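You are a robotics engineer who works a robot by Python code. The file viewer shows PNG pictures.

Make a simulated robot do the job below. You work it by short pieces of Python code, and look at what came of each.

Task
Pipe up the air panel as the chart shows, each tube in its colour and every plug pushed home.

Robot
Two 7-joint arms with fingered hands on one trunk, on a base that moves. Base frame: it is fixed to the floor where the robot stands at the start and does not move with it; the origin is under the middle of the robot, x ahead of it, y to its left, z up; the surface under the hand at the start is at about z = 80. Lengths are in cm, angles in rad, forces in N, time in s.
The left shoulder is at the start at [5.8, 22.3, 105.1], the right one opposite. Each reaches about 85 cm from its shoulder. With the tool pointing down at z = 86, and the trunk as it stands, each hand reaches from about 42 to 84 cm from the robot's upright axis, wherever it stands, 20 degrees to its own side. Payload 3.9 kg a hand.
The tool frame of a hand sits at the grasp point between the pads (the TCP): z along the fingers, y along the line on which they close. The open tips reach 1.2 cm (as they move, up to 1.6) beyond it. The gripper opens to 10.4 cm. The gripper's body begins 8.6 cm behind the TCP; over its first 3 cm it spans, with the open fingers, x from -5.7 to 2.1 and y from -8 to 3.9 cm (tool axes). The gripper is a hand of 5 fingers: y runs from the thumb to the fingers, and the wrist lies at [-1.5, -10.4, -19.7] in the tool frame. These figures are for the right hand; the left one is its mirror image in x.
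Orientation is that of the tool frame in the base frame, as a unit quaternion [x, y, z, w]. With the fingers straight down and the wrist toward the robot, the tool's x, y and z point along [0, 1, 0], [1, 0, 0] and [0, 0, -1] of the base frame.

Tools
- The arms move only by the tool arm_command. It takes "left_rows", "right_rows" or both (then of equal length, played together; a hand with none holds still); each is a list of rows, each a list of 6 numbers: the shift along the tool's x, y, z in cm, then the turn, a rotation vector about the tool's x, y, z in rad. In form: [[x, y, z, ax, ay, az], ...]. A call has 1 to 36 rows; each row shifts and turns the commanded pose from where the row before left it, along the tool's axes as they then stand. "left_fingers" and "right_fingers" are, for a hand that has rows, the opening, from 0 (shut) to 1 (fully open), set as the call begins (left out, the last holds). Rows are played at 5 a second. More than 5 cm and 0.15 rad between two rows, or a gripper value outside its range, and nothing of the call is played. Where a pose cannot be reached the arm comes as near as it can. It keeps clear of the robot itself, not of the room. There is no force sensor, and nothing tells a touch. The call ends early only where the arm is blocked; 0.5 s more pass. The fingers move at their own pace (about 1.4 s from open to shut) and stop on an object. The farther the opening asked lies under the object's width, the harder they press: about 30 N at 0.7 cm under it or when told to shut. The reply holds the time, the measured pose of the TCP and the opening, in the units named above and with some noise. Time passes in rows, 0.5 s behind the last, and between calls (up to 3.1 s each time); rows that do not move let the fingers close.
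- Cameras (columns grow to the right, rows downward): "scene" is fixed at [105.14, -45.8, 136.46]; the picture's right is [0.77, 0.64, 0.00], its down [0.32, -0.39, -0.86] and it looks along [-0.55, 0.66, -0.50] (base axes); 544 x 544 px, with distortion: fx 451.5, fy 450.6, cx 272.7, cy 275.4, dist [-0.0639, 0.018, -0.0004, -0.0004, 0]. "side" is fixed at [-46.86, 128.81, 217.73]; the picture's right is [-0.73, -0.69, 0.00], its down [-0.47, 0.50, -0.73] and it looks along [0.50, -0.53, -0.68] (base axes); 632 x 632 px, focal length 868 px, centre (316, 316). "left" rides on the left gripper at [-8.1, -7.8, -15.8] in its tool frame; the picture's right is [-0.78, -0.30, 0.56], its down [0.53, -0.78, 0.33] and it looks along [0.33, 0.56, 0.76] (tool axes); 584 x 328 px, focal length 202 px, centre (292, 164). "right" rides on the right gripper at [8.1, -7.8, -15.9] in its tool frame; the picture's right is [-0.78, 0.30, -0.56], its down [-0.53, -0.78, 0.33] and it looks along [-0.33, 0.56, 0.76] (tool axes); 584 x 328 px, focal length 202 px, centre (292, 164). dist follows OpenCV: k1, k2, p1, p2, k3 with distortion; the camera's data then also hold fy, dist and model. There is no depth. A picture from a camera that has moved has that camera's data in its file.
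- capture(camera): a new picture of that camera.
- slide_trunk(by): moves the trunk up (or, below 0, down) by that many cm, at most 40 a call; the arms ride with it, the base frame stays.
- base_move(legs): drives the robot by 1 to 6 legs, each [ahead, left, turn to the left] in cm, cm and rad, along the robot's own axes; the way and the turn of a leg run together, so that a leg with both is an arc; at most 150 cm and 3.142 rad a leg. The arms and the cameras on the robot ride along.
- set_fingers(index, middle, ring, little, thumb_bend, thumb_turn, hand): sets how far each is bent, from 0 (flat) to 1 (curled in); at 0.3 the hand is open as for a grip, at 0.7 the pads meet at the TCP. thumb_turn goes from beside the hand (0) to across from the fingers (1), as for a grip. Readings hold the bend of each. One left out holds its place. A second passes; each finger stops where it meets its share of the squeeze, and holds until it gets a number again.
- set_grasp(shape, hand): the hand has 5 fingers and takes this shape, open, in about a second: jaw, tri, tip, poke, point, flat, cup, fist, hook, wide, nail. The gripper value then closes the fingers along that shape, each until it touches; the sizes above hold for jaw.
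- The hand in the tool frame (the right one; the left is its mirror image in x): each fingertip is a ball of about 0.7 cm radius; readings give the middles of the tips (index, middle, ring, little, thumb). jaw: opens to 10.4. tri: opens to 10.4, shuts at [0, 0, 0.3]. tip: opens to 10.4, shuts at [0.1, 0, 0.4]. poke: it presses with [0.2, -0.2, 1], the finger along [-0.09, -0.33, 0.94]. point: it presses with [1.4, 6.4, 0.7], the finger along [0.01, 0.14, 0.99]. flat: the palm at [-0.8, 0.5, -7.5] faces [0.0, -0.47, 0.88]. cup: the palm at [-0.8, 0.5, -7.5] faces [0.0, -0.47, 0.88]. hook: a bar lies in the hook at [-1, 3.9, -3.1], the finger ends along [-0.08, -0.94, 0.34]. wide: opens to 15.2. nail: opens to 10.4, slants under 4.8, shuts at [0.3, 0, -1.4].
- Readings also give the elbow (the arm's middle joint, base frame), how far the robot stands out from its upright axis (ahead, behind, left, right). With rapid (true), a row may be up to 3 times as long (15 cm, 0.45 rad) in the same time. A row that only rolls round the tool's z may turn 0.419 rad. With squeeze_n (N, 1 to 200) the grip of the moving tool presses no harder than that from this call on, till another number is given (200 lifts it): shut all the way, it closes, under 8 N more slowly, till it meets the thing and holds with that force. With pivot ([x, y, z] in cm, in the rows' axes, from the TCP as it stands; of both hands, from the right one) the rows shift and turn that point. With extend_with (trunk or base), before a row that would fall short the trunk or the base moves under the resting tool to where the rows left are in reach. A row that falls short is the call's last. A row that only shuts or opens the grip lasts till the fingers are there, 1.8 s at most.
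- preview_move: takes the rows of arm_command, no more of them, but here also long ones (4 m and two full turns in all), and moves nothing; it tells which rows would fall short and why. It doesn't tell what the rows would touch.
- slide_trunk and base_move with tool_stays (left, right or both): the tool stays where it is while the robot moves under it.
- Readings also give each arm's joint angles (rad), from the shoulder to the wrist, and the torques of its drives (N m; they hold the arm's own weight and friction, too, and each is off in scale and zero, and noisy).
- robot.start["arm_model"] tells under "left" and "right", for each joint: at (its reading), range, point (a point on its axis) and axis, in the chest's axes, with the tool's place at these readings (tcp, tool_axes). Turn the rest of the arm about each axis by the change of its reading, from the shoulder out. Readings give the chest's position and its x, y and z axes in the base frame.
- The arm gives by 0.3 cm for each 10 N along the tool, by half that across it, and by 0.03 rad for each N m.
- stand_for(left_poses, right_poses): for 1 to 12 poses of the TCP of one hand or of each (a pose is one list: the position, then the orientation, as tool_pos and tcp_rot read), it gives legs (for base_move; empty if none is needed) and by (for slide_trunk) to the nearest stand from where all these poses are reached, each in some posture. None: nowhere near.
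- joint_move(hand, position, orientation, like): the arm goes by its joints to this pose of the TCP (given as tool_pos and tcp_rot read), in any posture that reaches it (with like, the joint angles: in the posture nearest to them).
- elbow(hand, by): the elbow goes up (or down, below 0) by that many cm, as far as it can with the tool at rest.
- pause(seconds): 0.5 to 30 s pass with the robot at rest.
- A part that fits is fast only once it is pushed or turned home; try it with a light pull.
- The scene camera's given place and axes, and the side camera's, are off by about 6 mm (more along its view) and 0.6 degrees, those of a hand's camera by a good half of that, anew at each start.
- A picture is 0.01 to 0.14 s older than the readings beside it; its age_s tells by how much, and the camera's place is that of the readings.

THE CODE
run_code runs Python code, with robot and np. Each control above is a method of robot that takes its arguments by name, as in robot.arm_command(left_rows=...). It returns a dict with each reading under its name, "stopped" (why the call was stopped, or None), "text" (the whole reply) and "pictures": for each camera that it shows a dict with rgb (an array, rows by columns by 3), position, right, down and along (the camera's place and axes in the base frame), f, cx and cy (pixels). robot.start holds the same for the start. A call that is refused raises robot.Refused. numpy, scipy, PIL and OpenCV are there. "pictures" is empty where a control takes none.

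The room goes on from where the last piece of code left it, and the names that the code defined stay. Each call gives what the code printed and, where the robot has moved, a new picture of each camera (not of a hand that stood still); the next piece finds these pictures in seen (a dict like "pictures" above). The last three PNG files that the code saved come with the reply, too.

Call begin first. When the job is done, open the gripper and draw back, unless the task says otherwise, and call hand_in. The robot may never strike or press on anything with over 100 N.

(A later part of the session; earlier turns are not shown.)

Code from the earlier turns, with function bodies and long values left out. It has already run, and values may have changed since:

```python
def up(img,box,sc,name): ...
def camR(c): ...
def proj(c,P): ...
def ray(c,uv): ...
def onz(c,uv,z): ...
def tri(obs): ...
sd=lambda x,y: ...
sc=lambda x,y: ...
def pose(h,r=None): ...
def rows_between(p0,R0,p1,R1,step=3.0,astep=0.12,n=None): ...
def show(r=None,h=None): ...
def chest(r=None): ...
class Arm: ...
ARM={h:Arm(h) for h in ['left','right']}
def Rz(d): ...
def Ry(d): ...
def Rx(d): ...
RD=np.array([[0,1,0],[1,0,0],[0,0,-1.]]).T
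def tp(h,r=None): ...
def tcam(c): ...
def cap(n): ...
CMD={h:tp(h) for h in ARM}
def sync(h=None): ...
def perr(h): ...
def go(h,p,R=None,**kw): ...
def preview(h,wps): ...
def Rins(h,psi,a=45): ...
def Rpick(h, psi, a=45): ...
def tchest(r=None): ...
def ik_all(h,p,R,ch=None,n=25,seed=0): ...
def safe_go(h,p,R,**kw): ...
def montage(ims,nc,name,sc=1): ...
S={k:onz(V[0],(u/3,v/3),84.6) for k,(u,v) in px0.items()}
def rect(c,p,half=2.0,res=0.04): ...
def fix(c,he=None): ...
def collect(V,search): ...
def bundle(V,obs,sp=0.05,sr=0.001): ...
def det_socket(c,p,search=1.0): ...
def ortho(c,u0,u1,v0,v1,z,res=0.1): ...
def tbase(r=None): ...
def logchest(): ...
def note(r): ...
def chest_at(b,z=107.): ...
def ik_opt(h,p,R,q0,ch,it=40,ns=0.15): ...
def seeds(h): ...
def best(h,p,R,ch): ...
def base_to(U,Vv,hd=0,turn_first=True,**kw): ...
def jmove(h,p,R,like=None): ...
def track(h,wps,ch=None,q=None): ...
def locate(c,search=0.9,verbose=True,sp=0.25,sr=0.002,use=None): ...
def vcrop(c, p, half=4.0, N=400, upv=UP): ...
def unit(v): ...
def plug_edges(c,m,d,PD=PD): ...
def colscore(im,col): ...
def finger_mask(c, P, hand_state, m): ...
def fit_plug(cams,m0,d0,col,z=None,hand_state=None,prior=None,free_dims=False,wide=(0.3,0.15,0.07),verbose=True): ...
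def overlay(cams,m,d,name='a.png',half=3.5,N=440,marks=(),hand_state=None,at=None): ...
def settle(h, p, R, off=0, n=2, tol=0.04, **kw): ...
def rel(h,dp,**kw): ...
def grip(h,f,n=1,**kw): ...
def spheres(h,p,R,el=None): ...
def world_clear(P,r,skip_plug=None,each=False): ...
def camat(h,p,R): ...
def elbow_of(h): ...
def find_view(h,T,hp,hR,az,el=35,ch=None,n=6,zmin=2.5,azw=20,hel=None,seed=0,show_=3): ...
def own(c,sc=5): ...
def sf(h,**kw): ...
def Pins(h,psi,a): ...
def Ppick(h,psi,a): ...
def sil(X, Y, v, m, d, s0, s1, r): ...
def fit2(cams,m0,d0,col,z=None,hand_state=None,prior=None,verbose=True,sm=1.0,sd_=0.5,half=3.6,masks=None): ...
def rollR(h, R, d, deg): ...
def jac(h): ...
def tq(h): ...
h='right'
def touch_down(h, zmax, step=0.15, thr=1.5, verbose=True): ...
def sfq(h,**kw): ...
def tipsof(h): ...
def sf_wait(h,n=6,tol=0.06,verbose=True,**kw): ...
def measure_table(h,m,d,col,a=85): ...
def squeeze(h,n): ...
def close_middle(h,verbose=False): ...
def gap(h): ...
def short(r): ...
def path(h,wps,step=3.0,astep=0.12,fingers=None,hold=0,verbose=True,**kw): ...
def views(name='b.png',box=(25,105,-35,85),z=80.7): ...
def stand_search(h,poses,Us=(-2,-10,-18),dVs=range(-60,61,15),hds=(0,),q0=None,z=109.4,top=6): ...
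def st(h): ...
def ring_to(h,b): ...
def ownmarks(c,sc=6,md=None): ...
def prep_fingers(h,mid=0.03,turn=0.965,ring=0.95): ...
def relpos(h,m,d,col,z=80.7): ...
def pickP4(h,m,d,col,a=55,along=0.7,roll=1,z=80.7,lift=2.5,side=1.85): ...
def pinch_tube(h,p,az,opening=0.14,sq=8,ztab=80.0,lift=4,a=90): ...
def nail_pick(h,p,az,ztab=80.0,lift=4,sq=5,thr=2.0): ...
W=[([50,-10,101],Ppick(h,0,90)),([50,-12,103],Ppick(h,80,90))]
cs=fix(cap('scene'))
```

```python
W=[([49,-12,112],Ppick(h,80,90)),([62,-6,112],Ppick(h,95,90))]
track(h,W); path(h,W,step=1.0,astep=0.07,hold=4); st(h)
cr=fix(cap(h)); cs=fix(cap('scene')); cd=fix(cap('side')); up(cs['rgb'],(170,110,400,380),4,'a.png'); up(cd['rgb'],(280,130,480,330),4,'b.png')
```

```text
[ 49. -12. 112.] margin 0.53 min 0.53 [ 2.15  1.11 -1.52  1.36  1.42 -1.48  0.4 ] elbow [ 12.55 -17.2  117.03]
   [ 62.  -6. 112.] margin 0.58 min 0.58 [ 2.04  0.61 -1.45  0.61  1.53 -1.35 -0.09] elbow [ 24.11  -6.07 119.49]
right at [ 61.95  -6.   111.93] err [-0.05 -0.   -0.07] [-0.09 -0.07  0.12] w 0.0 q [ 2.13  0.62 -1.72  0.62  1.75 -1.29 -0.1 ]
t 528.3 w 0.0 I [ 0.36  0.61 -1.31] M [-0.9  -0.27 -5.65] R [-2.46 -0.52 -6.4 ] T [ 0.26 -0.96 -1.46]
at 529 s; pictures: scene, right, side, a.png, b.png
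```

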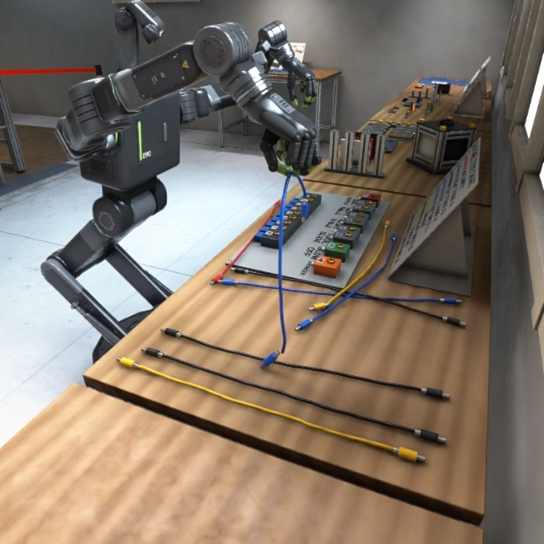

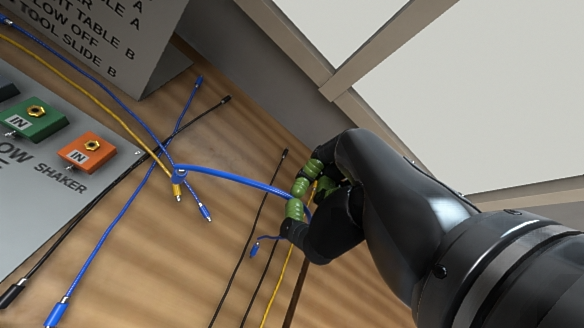

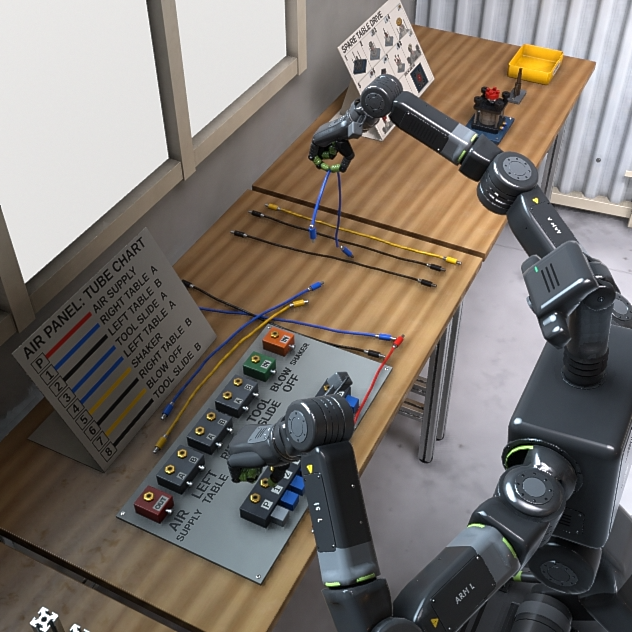

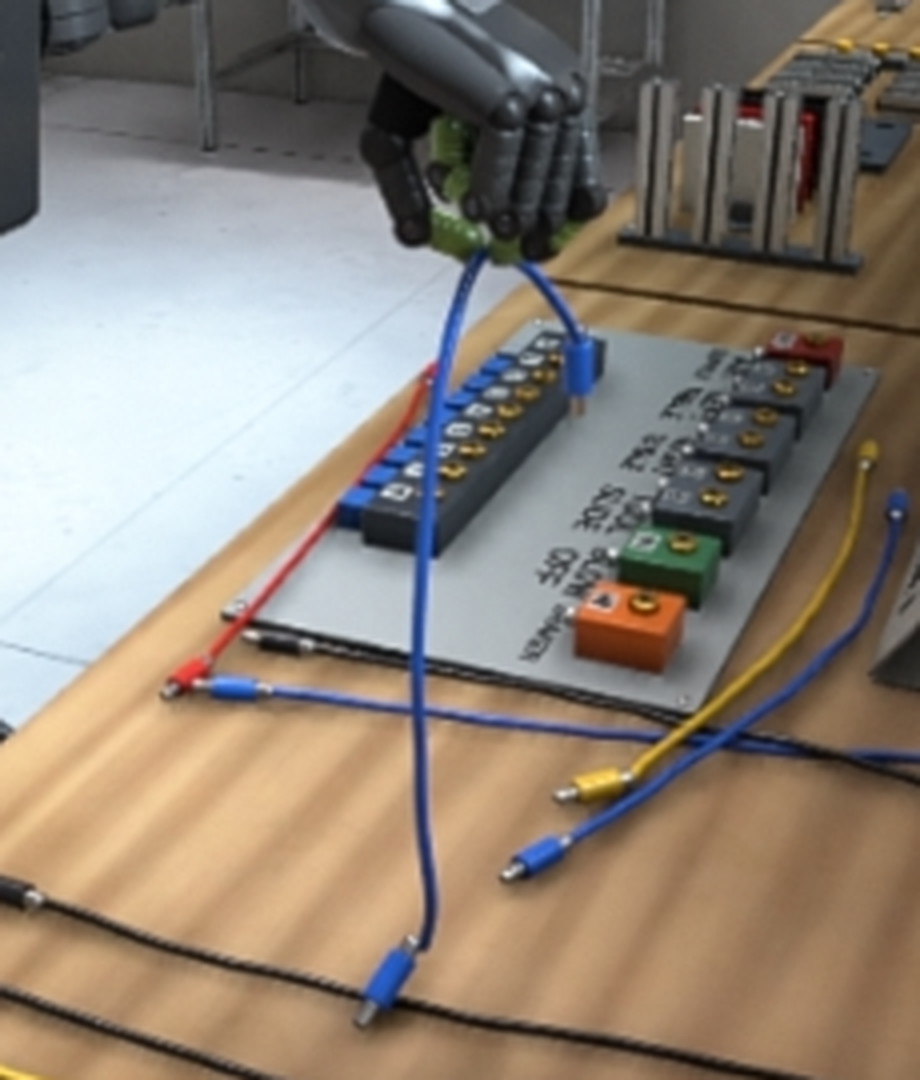

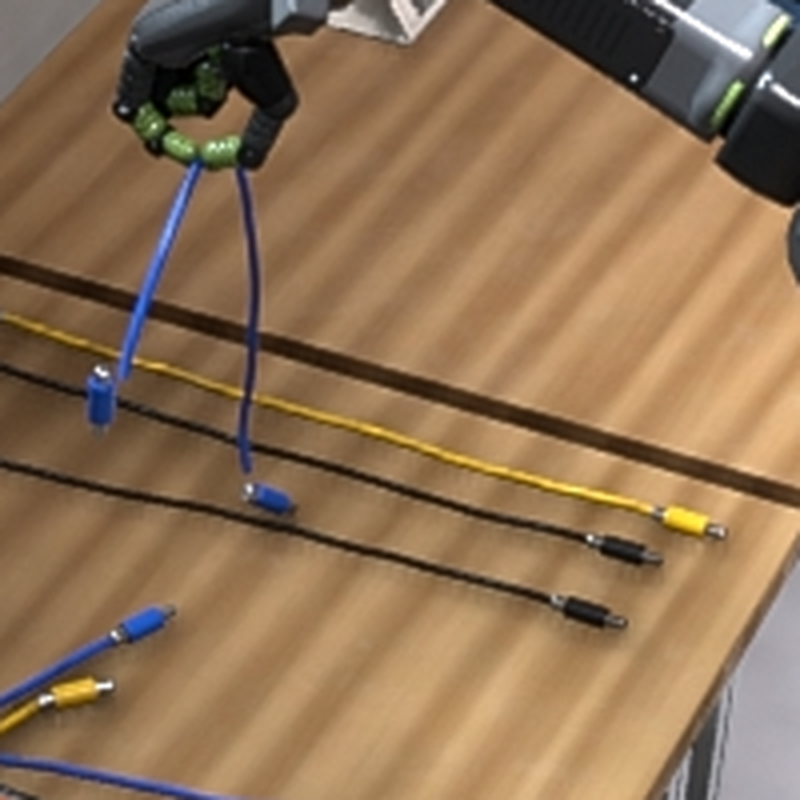

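```python
path(h,[([58,-4,102],Ppick(h,125,90))],step=1.0,astep=0.07,hold=2); st(h)
go('left',[36,66,106],RD,verbose=False)
r=note(robot.base_move(legs=[[0,-20,0]],tool_stays='right')); sync(); print(tbase(),CMD); st(h)
W=[([44,30,102],Pins('left',-10,10)),([42,14,97],Pins('left',-45,40)),([50,5,93],Pins('left',-45,40))]
track('left',W); print(preview('left',W)['text'])
```

```text
right at [ 58.09  -4.16 101.95] err [ 0.09 -0.16 -0.05] [-0.25  0.04  0.18] w 0.0 q [ 1.91  0.84 -1.57  0.93  1.92 -1.24 -0.55]
t 534.9 w 0.0 I [ 0.36  0.61 -1.31] M [-0.9  -0.27 -5.65] R [-2.46 -0.52 -6.4 ] T [ 0.26 -0.96 -1.46]
[-6.11 14.07 -0.01] {'left': (array([ 35.73,  46.49, 106.1 ]), array([[ 0.,  1.,  0.],
       [ 1., -0., -0.],
       [-0.,  0., -1.]])), 'right': (array([ 57.98,  -3.88, 102.01]), array([[-0.58,  0.82, -0.  ],
       [ 0.82,  0.58, -0.  ],
       [-0.  , -0.  , -1.  ]]))}
t 540.8 w 0.0 I [ 0.36  0.61 -1.31] M [-0.9  -0.27 -5.65] R [-2.46 -0.52 -6.4 ] T [ 0.26 -0.96 -1.46]
   [ 44.  30. 102.] margin 0.63 min 0.41 [ 1.78  0.84 -1.34  1.58  2.09 -1.37 -1.02] elbow [ 21.56  59.01 112.68]
   [42. 14. 97.] margin 0.76 min 0.76 [ 1.54  0.67 -1.29  1.75  2.03 -1.03 -1.63] elbow [ 25.24  54.52 106.87]
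   [50.  5. 93.] margin 0.7 min 0.7 [ 1.53  0.3  -1.34  1.27  2.03 -1.03 -1.8 ] elbow [ 29.96  43.66 105.63]
every row is in reach
left fingertips at the last pose, as now bent (base frame): [[45.5, 17.7, 91.9], [46.7, 17.0, 93.1], [45.5, 20.2, 98.6], [45.9, 20.1, 99.9], [47.5, 20.1, 92.6]]
at 541 s; pictures: scene, right, left, side
```

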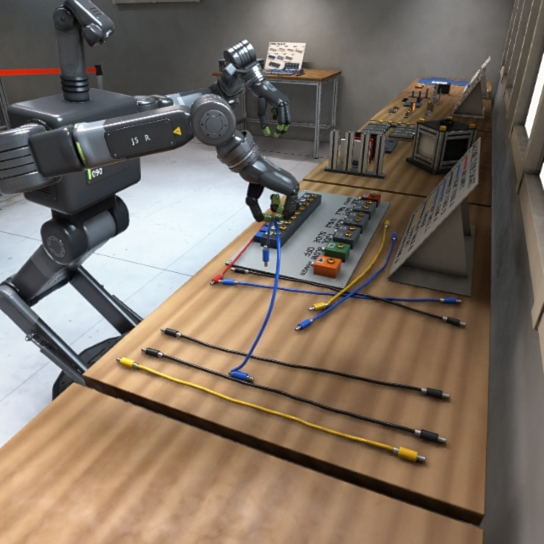

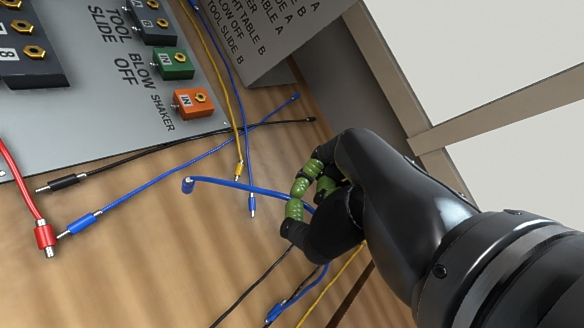

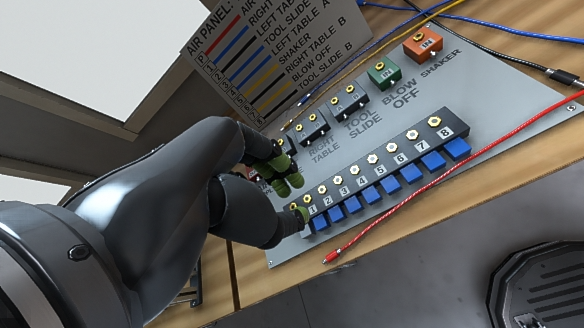

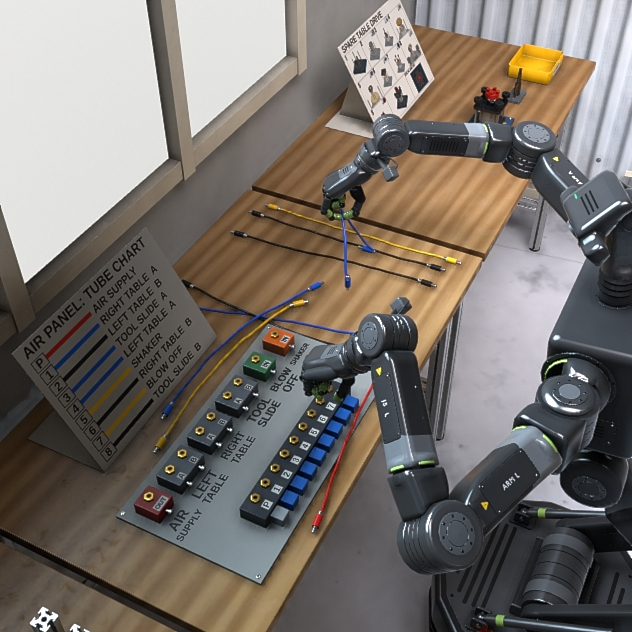

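```python
cr=fix(cap('right')); cs=fix(cap('scene')); cd=fix(cap('side'))
m,e=tri([(cr,(188,186)),(cs,(265,255)),(cd,(347,282))]); print(m,e)
A='left'; fA=-45; RA=Pins(A,fA,40); fv=np.array([np.cos(np.radians(fA)),np.sin(np.radians(fA)),0])
note(robot.set_grasp(shape='tri',hand=A)); grip(A,0.35,4,squeeze_n=20)
path(A,[([44,30,102],Pins(A,-10,10)),(m-fv*7+[0,0,3],RA)],hold=1)
cl=fix(cap('left')); cr=fix(cap('right'))
m,d=fit2([cl,cr],m,[0,0,-1],'blue',sd_=0.15); overlay([cl,cr],m,d)
```

```text
[52.83  2.99 91.7 ] [array([ 0. , -0.7]), array([0.2, 0.3]), array([ 0.4, -0.2])]
left width 3.6 tips [-0.88, 2.52, 0.4] [0.01, -2.63, 0.33] err [-0.01 -0.05 -0.06]
left at [47.87  7.86 94.41] err [-0.01 -0.08 -0.29] [0.17 0.27 0.16] w 3.6 q [ 1.33  0.32 -0.99  1.42  1.73 -1.24 -1.65]
plug m [53.12  3.1  91.04] d [0.077, 0.055, -0.996] az 35.2 rms 0.384
at 553 s; pictures: scene, left, side, a.png
```

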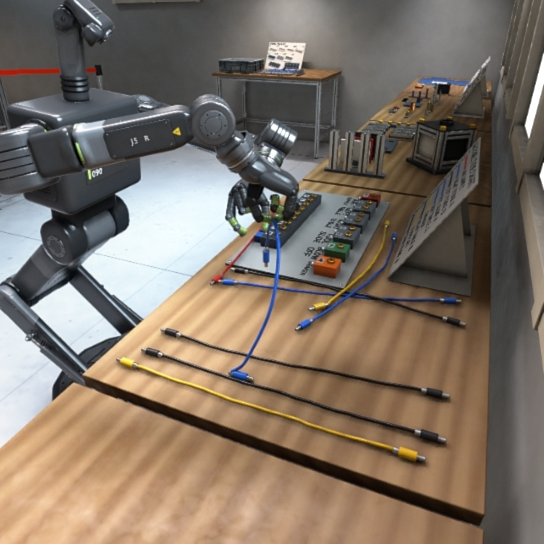

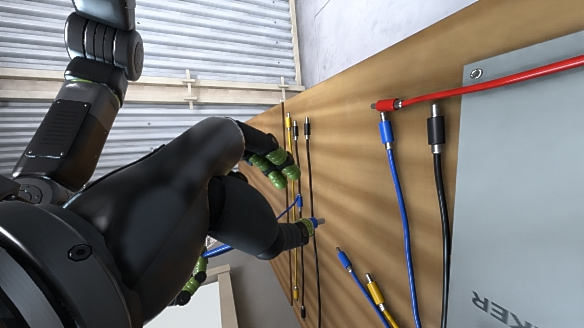

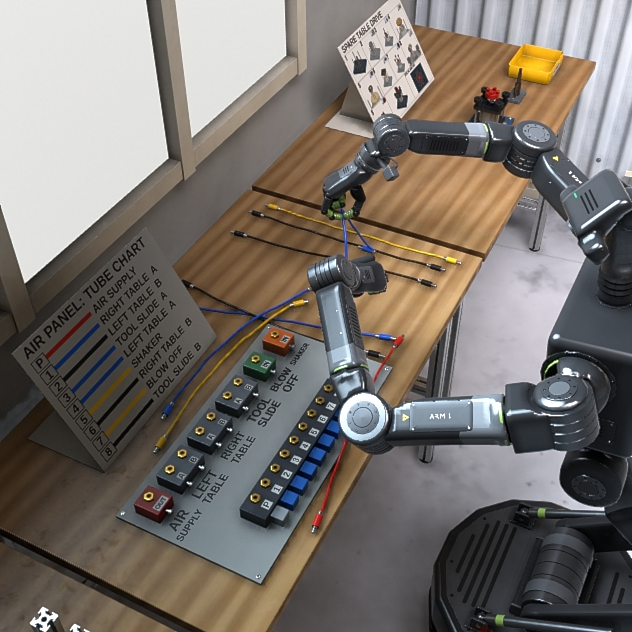

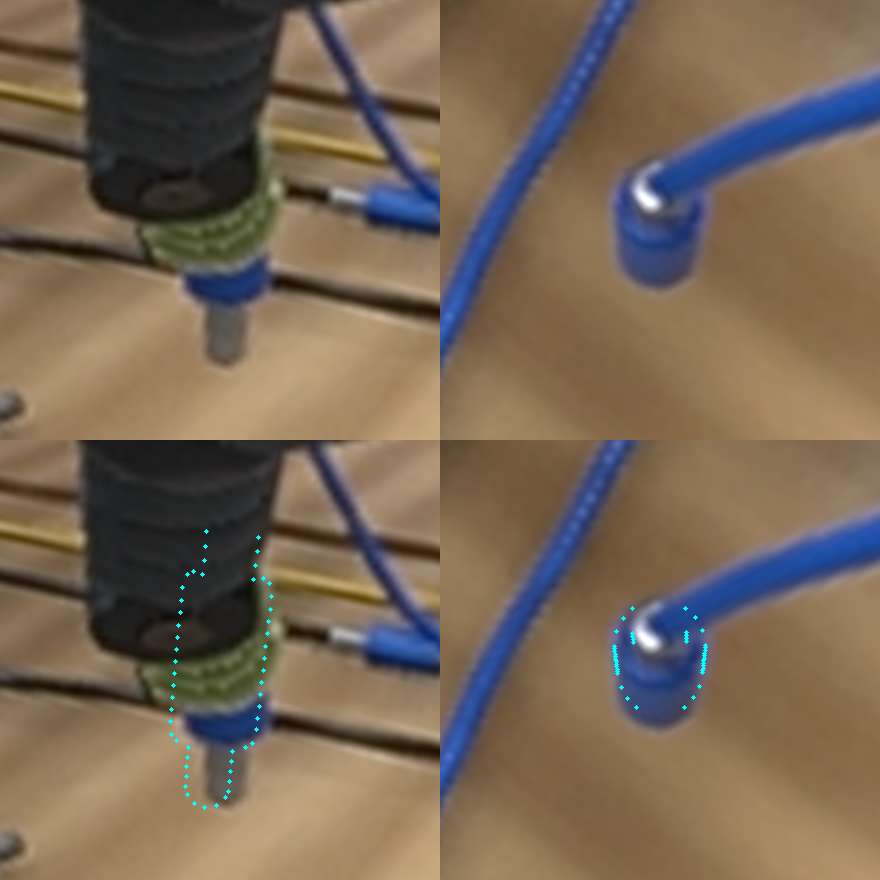

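```python
m=np.array([52.9,3.0,91.3]); GT=np.array([0,0,0.2])
path(A,[(m-RA@GT-fv*3,RA),(m-RA@GT-fv*0.3,RA)],step=1.0,hold=1)
cl=fix(cap('left')); cr=fix(cap('right')); hs=(cl['tool'],cl['tips'])
m,d=fit2([cl,cr],m,[0,0,-1],'blue',sd_=0.03,hand_state=hs); p,R=cl['tool']; print('in tool',R.T@(m-p),R.T@d)
overlay([cl,cr],m,d,marks=[p+R@t for t in cl['tips'][[0,1,4]]],half=4.5)
```

```text
left at [52.52  3.1  91.35] err [-0.08 -0.2  -0.1 ] [0.17 0.27 0.16] w 3.6 q [ 1.37  0.13 -1.01  1.09  1.71 -1.23 -1.81]
plug m [53.12  1.9  90.63] d [0.039, 0.048, -0.998] az 50.5 rms 0.314
in tool [0.52 0.42 1.37] [-0.64 -0.06  0.76]
at 556 s; pictures: scene, left, side, a.png
```

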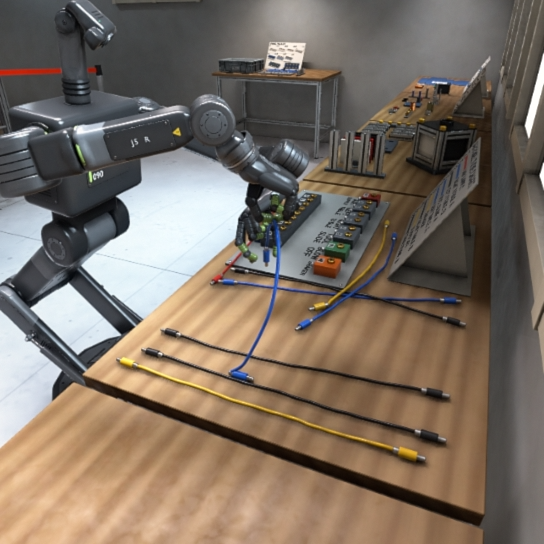

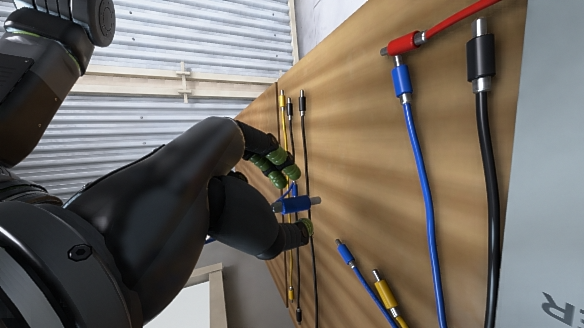

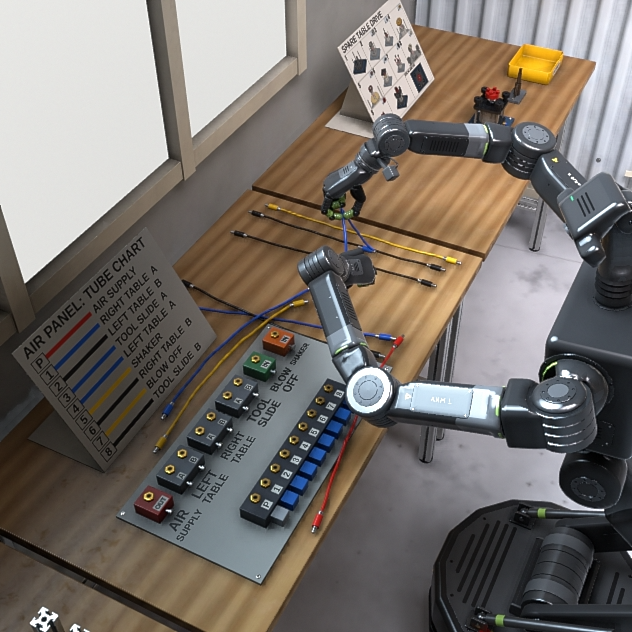

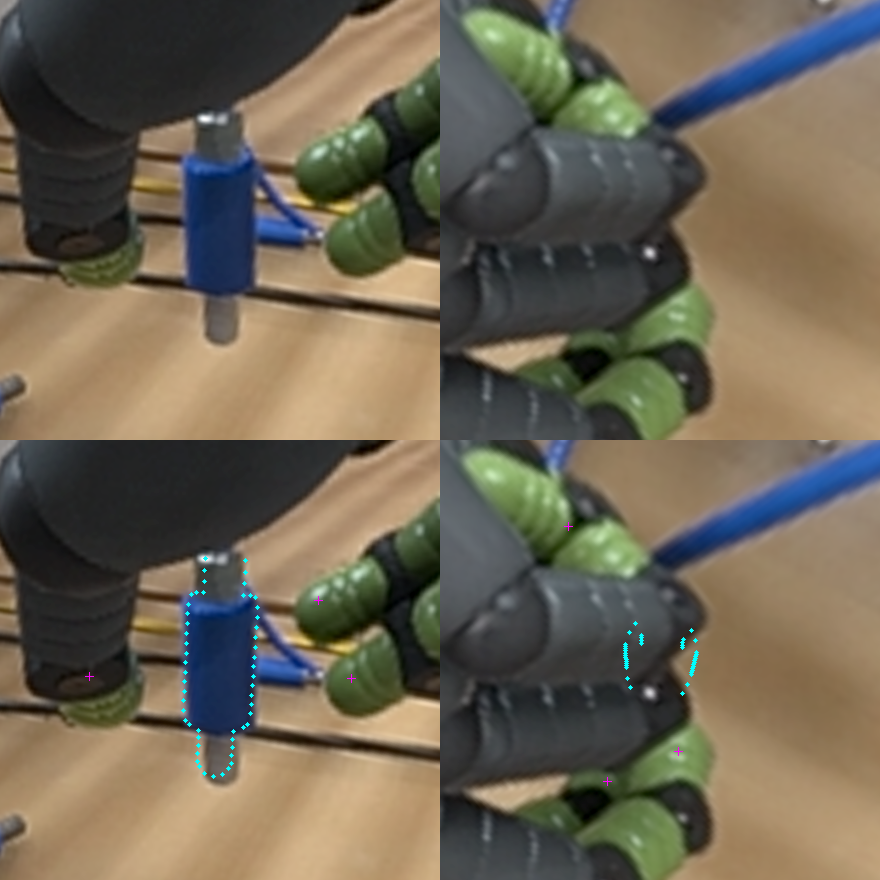

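```python
m2,e=tri([(cr,(188.2,187.2)),(cl,proj(cl,m)[0]),(cs,(265,255)),(cd,(347,282))]); print(m2,e,'in tool',R.T@(m2-p))
m2,e=tri([(cr,(188.2,187.2)),(cl,proj(cl,m)[0])]); print(m2,e,'in tool',R.T@(m2-p))
rel(A,m2-(p+R@GT),step=0.5); seq=[fix(cap(A))]
grip(A,0.2,3); seq.append(fix(cap(A)))
grip(A,0.0,4); st(A); seq.append(fix(cap(A)))
note(robot.pause(seconds=2)); st(A); seq.append(fix(cap(A)))
montage([ownmarks(c,5) for c in seq],4,'a.png')
```

```text
[52.84  2.87 91.42] [array([-1.1, -1.8]), array([-4. ,  1.5]), array([-0. ,  1.7]), array([0.6, 0.5])] in tool [ 0.35 -0.07  0.19]
[52.91  2.67 90.95] [array([-0.5,  0.4]), array([-0.1,  0.7])] in tool [0.19 0.03 0.68]
left at [52.76  2.83 91.02] err [-0.14 -0.14 -0.19] [0.2  0.25 0.06] w 3.6 q [ 1.37  0.12 -1.01  1.06  1.71 -1.23 -1.83]
left width 2.0 tips [-0.9, 1.7, 0.39] [0.05, -1.74, 0.26] err [-0.14 -0.1  -0.22]
left width 0.36 tips [-0.93, 1.07, 0.49] [0.23, -0.82, 0.19] err [-0.14 -0.11 -0.18]
t 560.9 w 0.36 I [-0.93  1.07  0.49] M [0.89 0.76 0.3 ] R [ 2.55 -0.69 -6.28] T [ 0.23 -0.82  0.19]
t 563.1 w 0.31 I [-0.8   1.22  0.5 ] M [0.97 0.61 0.3 ] R [ 2.52 -0.46 -6.51] T [ 0.1  -0.93  0.28]
at 563 s; pictures: scene, left, side, a.png
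```

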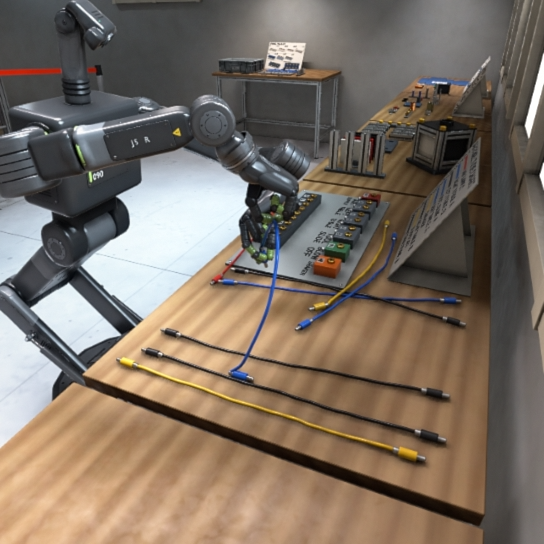

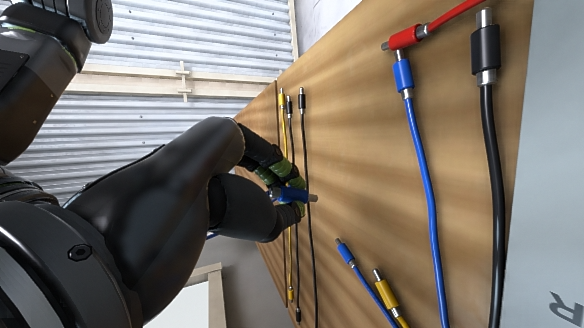

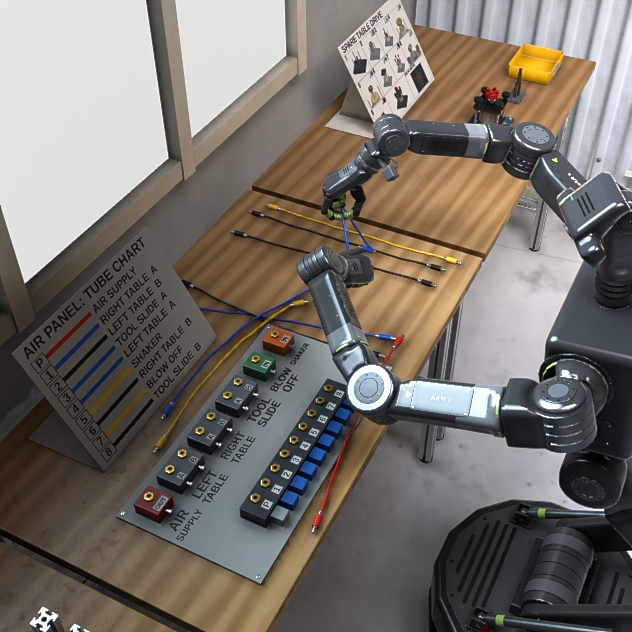

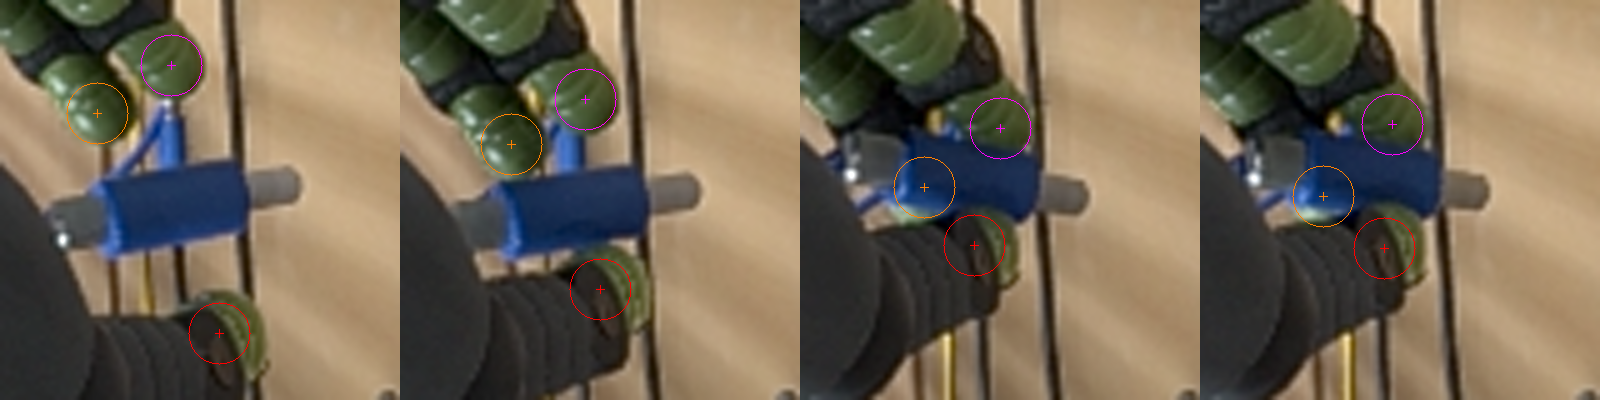

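```python
seq=[]
for k in range(2):
    grip(A,0.3,5); rel(A,-fv*0.5+[0,0,0.1],step=0.5,hold=3); seq.append(fix(cap(A)))
    p,R=tp(A); print('in tool',R.T@(m2-p))
    grip(A,0.0,5,squeeze_n=15); st(A); seq.append(fix(cap(A)))
    note(robot.pause(seconds=2)); st(A); seq.append(fix(cap(A)))
montage([ownmarks(c,5) for c in seq],3,'a.png')
```

```text
left width 3.11 tips [-0.82, 2.27, 0.4] [0.08, -2.43, 0.21] err [-0.14 -0.1  -0.21]
left at [52.52  3.19 91.11] err [-0.02 -0.13 -0.2 ] [0.17 0.27 0.16] w 3.11 q [ 1.37  0.13 -1.    1.1   1.71 -1.23 -1.81]
in tool [0.39 0.1  0.53]
left width 0.0 tips [-0.87, 0.41, 0.42] [-0.05, -0.65, 0.35] err [-0.02 -0.14 -0.2 ]
t 569.3 w 0.0 I [-0.87  0.41  0.42] M [0.81 0.29 0.36] R [ 2.49 -0.68 -5.5 ] T [-0.05 -0.65  0.35]
t 571.7 w 0.0 I [-0.89  0.18  0.4 ] M [0.95 0.17 0.22] R [ 2.46 -0.36 -6.49] T [ 0.07 -0.33  0.17]
left width 2.99 tips [-0.93, 2.3, 0.43] [0.04, -2.25, 0.25] err [-0.02 -0.15 -0.2 ]
left at [52.14  3.6  91.21] err [-0.05 -0.08 -0.2 ] [0.17 0.27 0.16] w 2.99 q [ 1.36  0.15 -1.    1.13  1.7  -1.23 -1.8 ]
in tool [0.76 0.11 0.96]
left width 0.01 tips [-0.89, 0.31, 0.38] [-0.04, -0.11, 0.24] err [-0.05 -0.09 -0.2 ]
t 577.5 w 0.01 I [-0.89  0.31  0.38] M [0.68 0.39 0.27] R [ 2.56 -0.66 -6.37] T [-0.04 -0.11  0.24]
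t 579.7 w 0.01 I [-0.89  0.31  0.38] M [0.68 0.39 0.27] R [ 2.58 -0.34 -6.5 ] T [-0.04 -0.11  0.24]
at 580 s; pictures: scene, left, side, a.png
```

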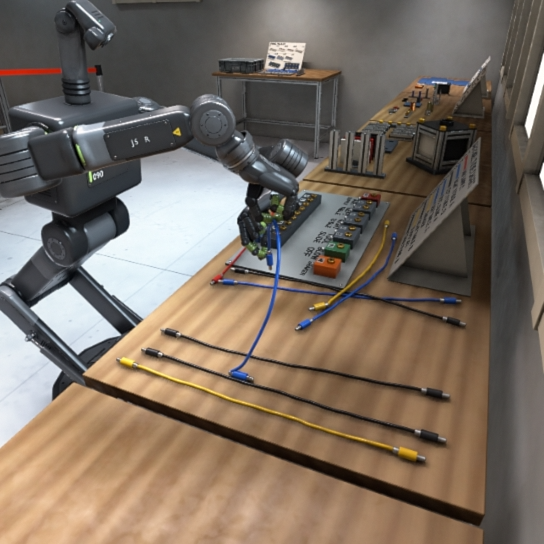

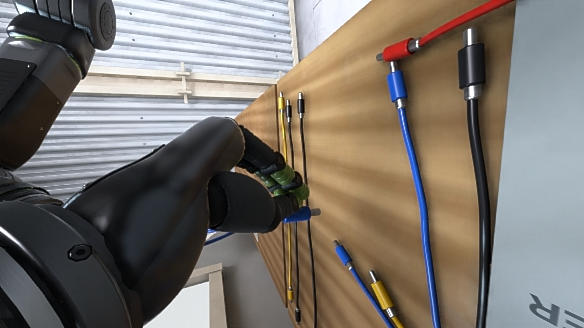

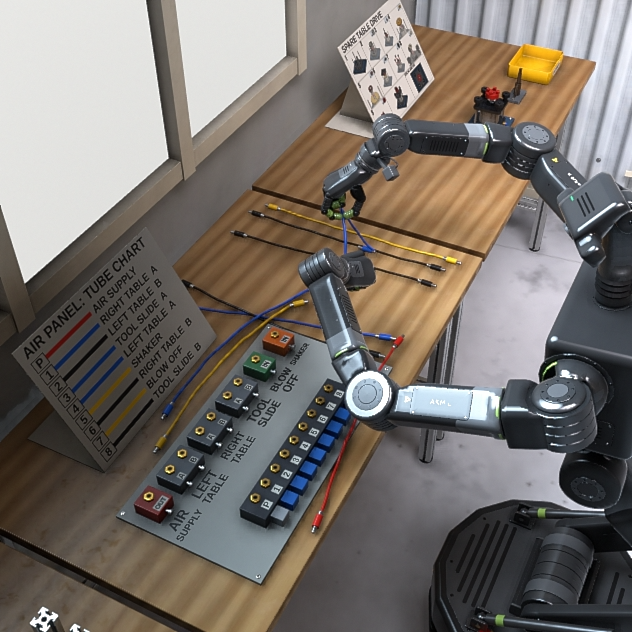

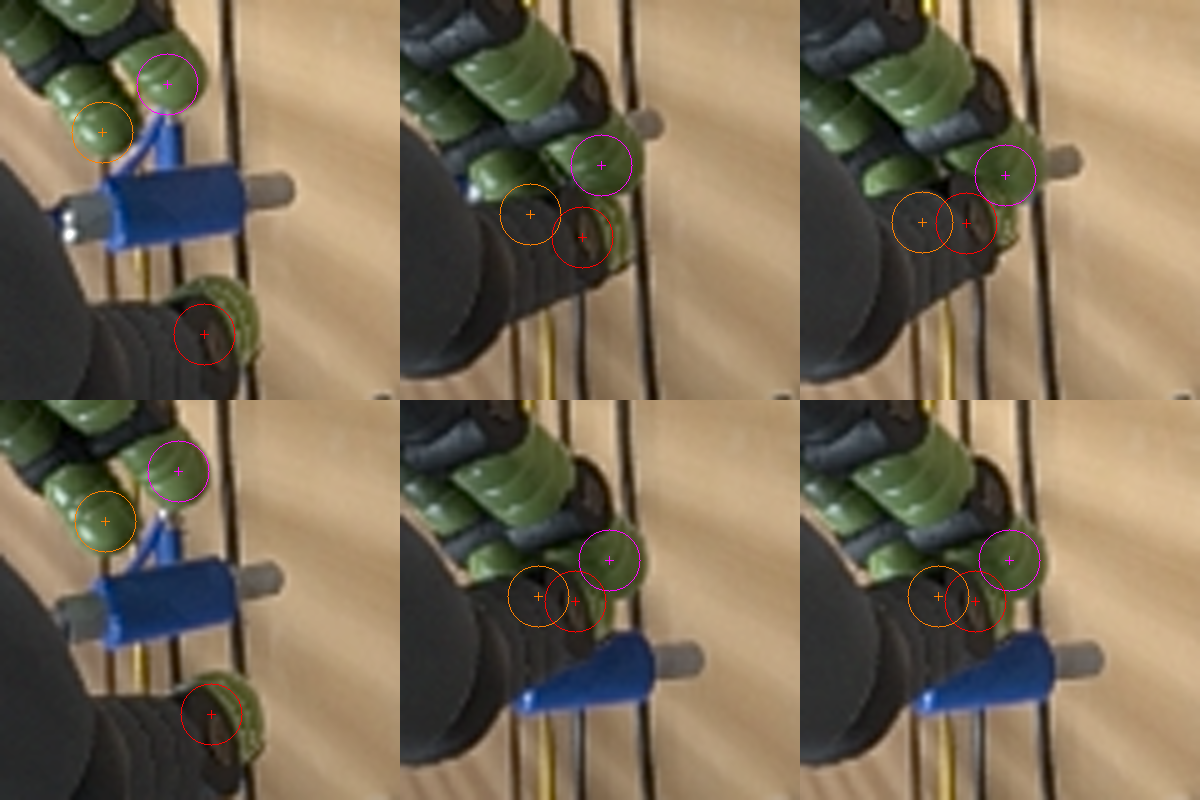

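```python
seq=[]
def lat(h,m):
    p,R=tp(h); v=R.T@(m-p-R@np.array([0,0,0.35])); sg=1 if h=='left' else -1; a=np.radians(40)
    return np.array([sg*v[0]*np.cos(a)+v[2]*np.sin(a),v[1],-sg*v[0]*np.sin(a)+v[2]*np.cos(a)])
for tgt_u in [0.15,-0.15]:
    grip(A,0.28,5); e=lat(A,m2); rel(A,fv*(e[0]-tgt_u)+[0,0,-(e[2]+0.1)],step=0.5,hold=3); seq.append(fix(cap(A))); print('u,y,axial',lat(A,m2))
    grip(A,0.0,1,squeeze_n=6); st(A); seq.append(fix(cap(A)))
    note(robot.pause(seconds=3)); st(A); seq.append(fix(cap(A)))
montage([ownmarks(c,5) for c in seq],3,'a.png')
```

```text
left width 2.95 tips [-0.9, 2.15, 0.45] [-0.04, -2.29, 0.26] err [-0.05 -0.09 -0.2 ]
left at [52.75  3.05 91.18] err [-0.02 -0.04 -0.15] [0.17 0.27 0.16] w 2.95 q [ 1.37  0.12 -1.    1.08  1.71 -1.24 -1.82]
u,y,axial [ 0.16  0.16 -0.04]
left width 0.57 tips [-0.83, 0.7, 0.39] [0.04, -1.46, 0.21] err [-0.04 -0.09 -0.17]
t 584.4 w 0.57 I [-0.83  0.7   0.39] M [0.89 0.91 0.28] R [ 2.48 -0.75 -5.81] T [ 0.04 -1.46  0.21]
t 587.4 w 0.56 I [-0.96  0.63  0.45] M [0.89 0.91 0.28] R [ 2.5  -0.41 -6.52] T [ 0.04 -1.46  0.21]
left width 2.95 tips [-0.84, 2.12, 0.32] [0.02, -2.35, 0.26] err [-0.04 -0.08 -0.17]
left at [52.92  2.79 91.2 ] err [-0.06 -0.09 -0.09] [0.17 0.27 0.16] w 2.95 q [ 1.37  0.11 -1.    1.06  1.71 -1.24 -1.83]
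u,y,axial [-0.14  0.09 -0.02]
left width 0.83 tips [-0.84, 1.24, 0.39] [0.03, -1.1, 0.23] err [-0.05 -0.08 -0.1 ]
t 592.0 w 0.83 I [-0.84  1.24  0.39] M [0.81 1.04 0.38] R [ 2.5  -0.65 -5.73] T [ 0.03 -1.1   0.23]
t 595.0 w 0.87 I [-0.84  1.24  0.39] M [0.87 1.13 0.38] R [ 2.47 -0.46 -6.52] T [ 0.12 -1.07  0.31]
at 595 s; pictures: scene, left, side, a.png
```

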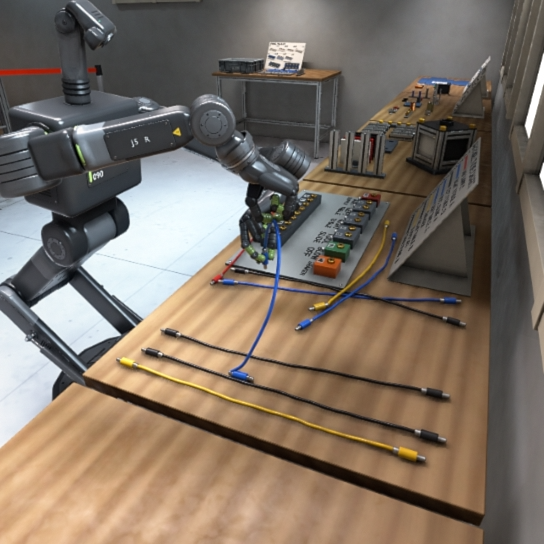

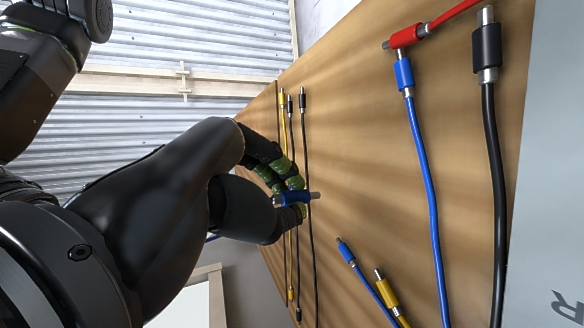

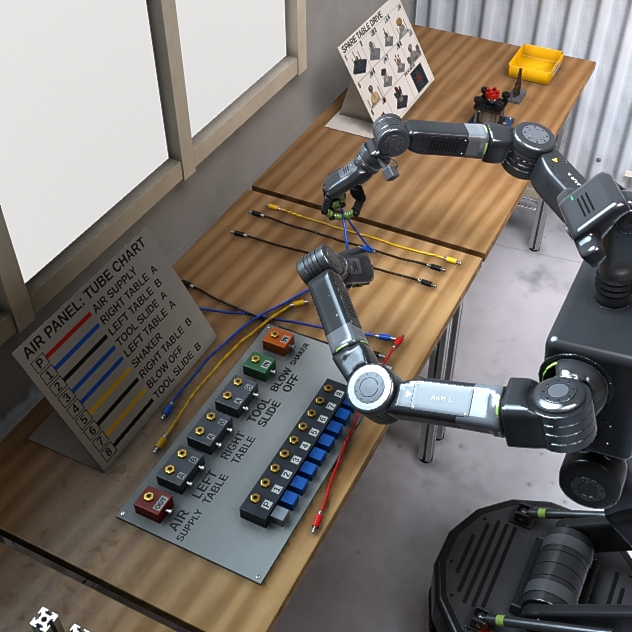

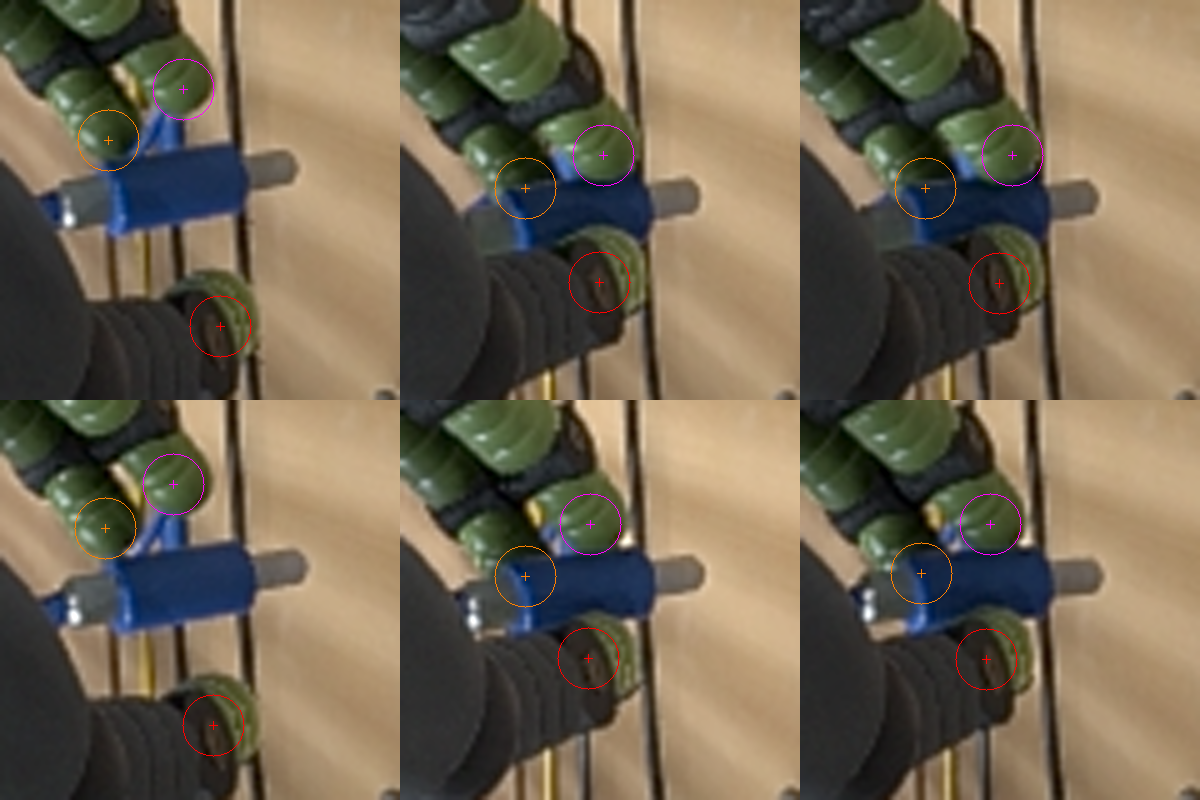

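```python
B='right'
seq=[fix(cap(A))]
def both(dp,step=1.0,hold=0):
    dp=np.array(dp,float); n=max(1,int(np.ceil(np.linalg.norm(dp)/step))); a={}
    for hh in ARM: a[hh+'_rows']=rows_between(CMD[hh][0],CMD[hh][1],CMD[hh][0]+dp,CMD[hh][1],n=n)+[[0.]*6]*hold
    r=note(robot.arm_command(**a))
    if r['stopped'] or short(r): sync(); return False
    for hh in ARM: CMD[hh]=(CMD[hh][0]+dp,CMD[hh][1])
    return True
both([-4,0,3]); st(A); seq.append(fix(cap(A)))
b=tbase(); base_to(b[0]-3,b[1]+18); st(A); seq.append(fix(cap(A)))
b=tbase(); base_to(b[0],b[1]+19); st(A); seq.append(fix(cap(A))); print(CMD['left'][0],CMD['right'][0])
montage([ownmarks(c,5) for c in seq],4,'a.png')
```

```text
t 596.9 w 0.8 I [-0.92  1.21  0.35] M [0.87 1.06 0.48] R [ 2.47 -0.46 -6.52] T [ 0.12 -1.07  0.31]
base [-8.77 31.95] -0.2
t 599.1 w 0.7 I [-0.82  1.19  0.38] M [0.87 1.06 0.48] R [ 2.47 -0.46 -6.52] T [-0.07 -1.1   0.33]
base [-8.55 50.1 ] -0.2
t 601.6 w 0.62 I [-0.82  1.19  0.38] M [0.87 1.06 0.48] R [ 2.47 -0.46 -6.52] T [ 0.09 -1.07  0.3 ]
[46.29 39.   94.11] [ 51.19  32.39 105.08]
at 602 s; pictures: scene, right, left, side, a.png
```

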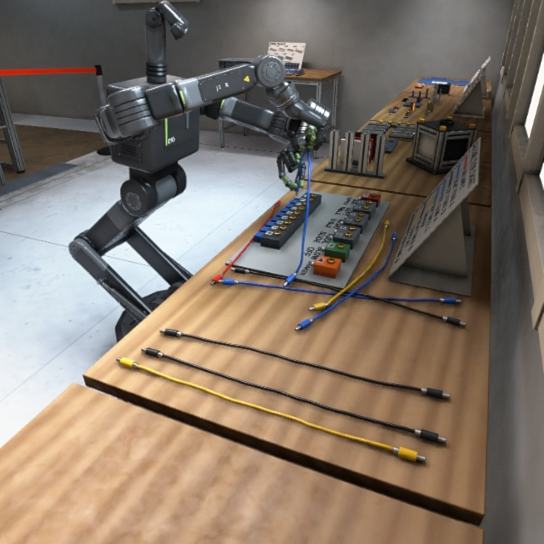

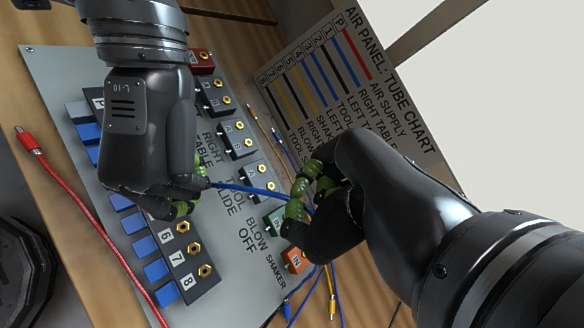

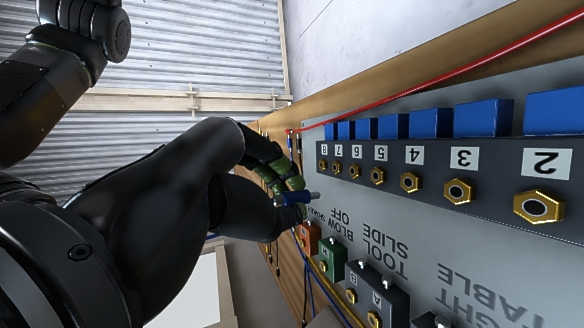

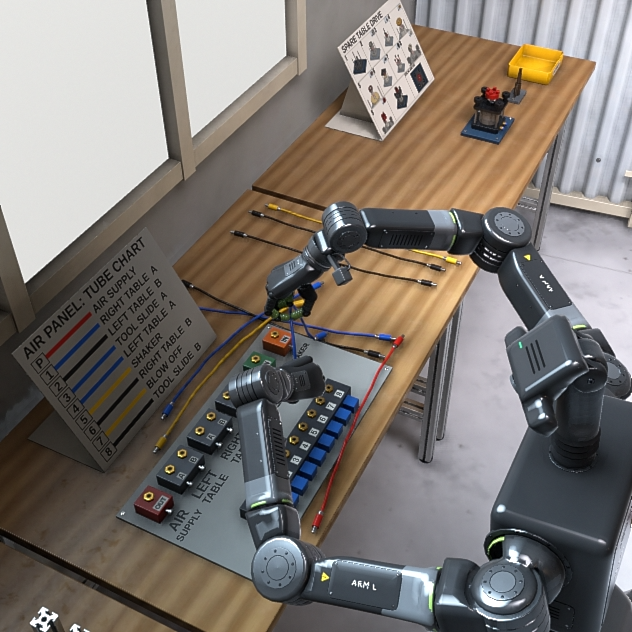

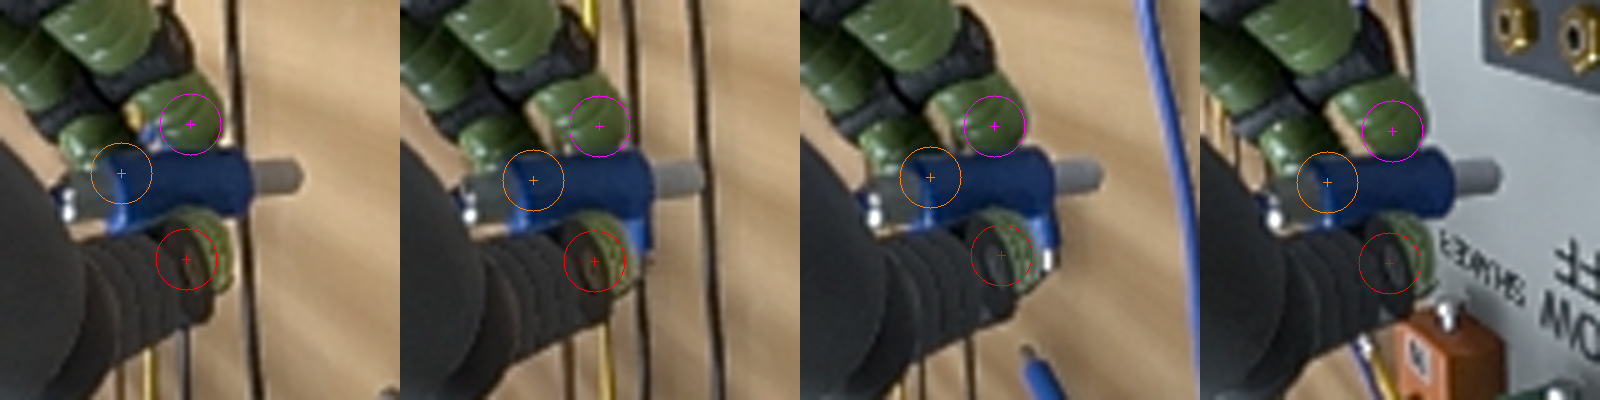

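```python
K='4'
both(S[K]+[0,0,5.5]-CMD[A][0]); st(A)
grip(B,0.25,3); st(A); rel(B,[0,0,4],verbose=False); seq=[fix(cap(A))]
note(robot.set_grasp(shape='tip',hand=B)); grip(B,0.1,4)
pv,Rv=find_view(B,S[K]+[0,0,0.5],S[K]+[0,0,2],CMD[A][1],az=-130,el=25,hel=elbow_of(A),n=8)
print(CMD[B][0]); W=[([48,18,106],RD),(pv+[0,0,6],Rv),(pv,Rv)]; track(B,W)
montage([ownmarks(c,5) for c in seq],4,'a.png')
```

```text
t 603.2 w 0.75 I [-0.89  1.22  0.4 ] M [0.87 1.06 0.48] R [ 2.47 -0.46 -6.52] T [ 0.   -1.07  0.24]
right width 2.58 tips [0.17, 2.05, -1.36] [0.25, -2.06, -1.55] err [ 0.    0.17 -0.07]
t 604.7 w 0.76 I [-0.89  1.22  0.4 ] M [0.87 1.06 0.48] R [ 2.47 -0.46 -6.52] T [ 0.   -1.07  0.24]
right width 0.77 tips [0.02, 1.12, 0.43] [-0.01, -1.34, 0.33] err [-0.04  0.23 -0.13]
[58.62 37.7  90.38] margin 0.86 [ 1.43  0.77 -1.71  1.59 -1.01 -0.44  1.95] elbow [ 19.21   6.02 103.03] {'L': 10.0, 'el': 22.5, 'az': -132.3, 'u': 91.2, 'v': 105.5, 'cw': 2.5, 'co': 3.5, 'ct': 9.0, 'J': 1.8}
[58.06 42.4  90.55] margin 0.88 [ 1.45  0.71 -1.69  1.48  1.36  0.26 -0.49] elbow [ 20.7    7.67 103.36] {'L': 10.0, 'el': 24.7, 'az': -128.9, 'u': 128.7, 'v': 142.3, 'cw': 2.5, 'co': 3.5, 'ct': 9.0, 'J': 1.9}
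[56.87 33.   88.41] margin 0.79 [ 1.42  0.85 -1.72  1.73 -0.59 -0.63  1.69] elbow [ 17.41   4.14 103.25] {'L': 11.5, 'el': 22.6, 'az': -137.6, 'u': 82.9, 'v': 83.7, 'cw': 2.7, 'co': 4.6, 'ct': 9.0, 'J': 2.1}
[ 50.07  36.33 105.11]
   [ 48.  18. 106.] margin 0.65 min 0.65 [ 2.02  1.   -1.53  1.62  1.39 -1.36  0.62] elbow [ 13.45   0.98 115.95]
   [58.62 37.7  96.38] margin 0.85 min 0.64 [ 1.35  0.81 -1.42  1.67 -0.54 -0.3   1.4 ] elbow [ 18.07   5.16 101.99]
   [58.62 37.7  90.38] margin 0.91 min 0.91 [ 1.4   0.78 -1.66  1.59 -1.01 -0.42  1.92] elbow [ 18.97   5.97 102.38]
at 609 s; pictures: scene, right, left, side, a.png
```

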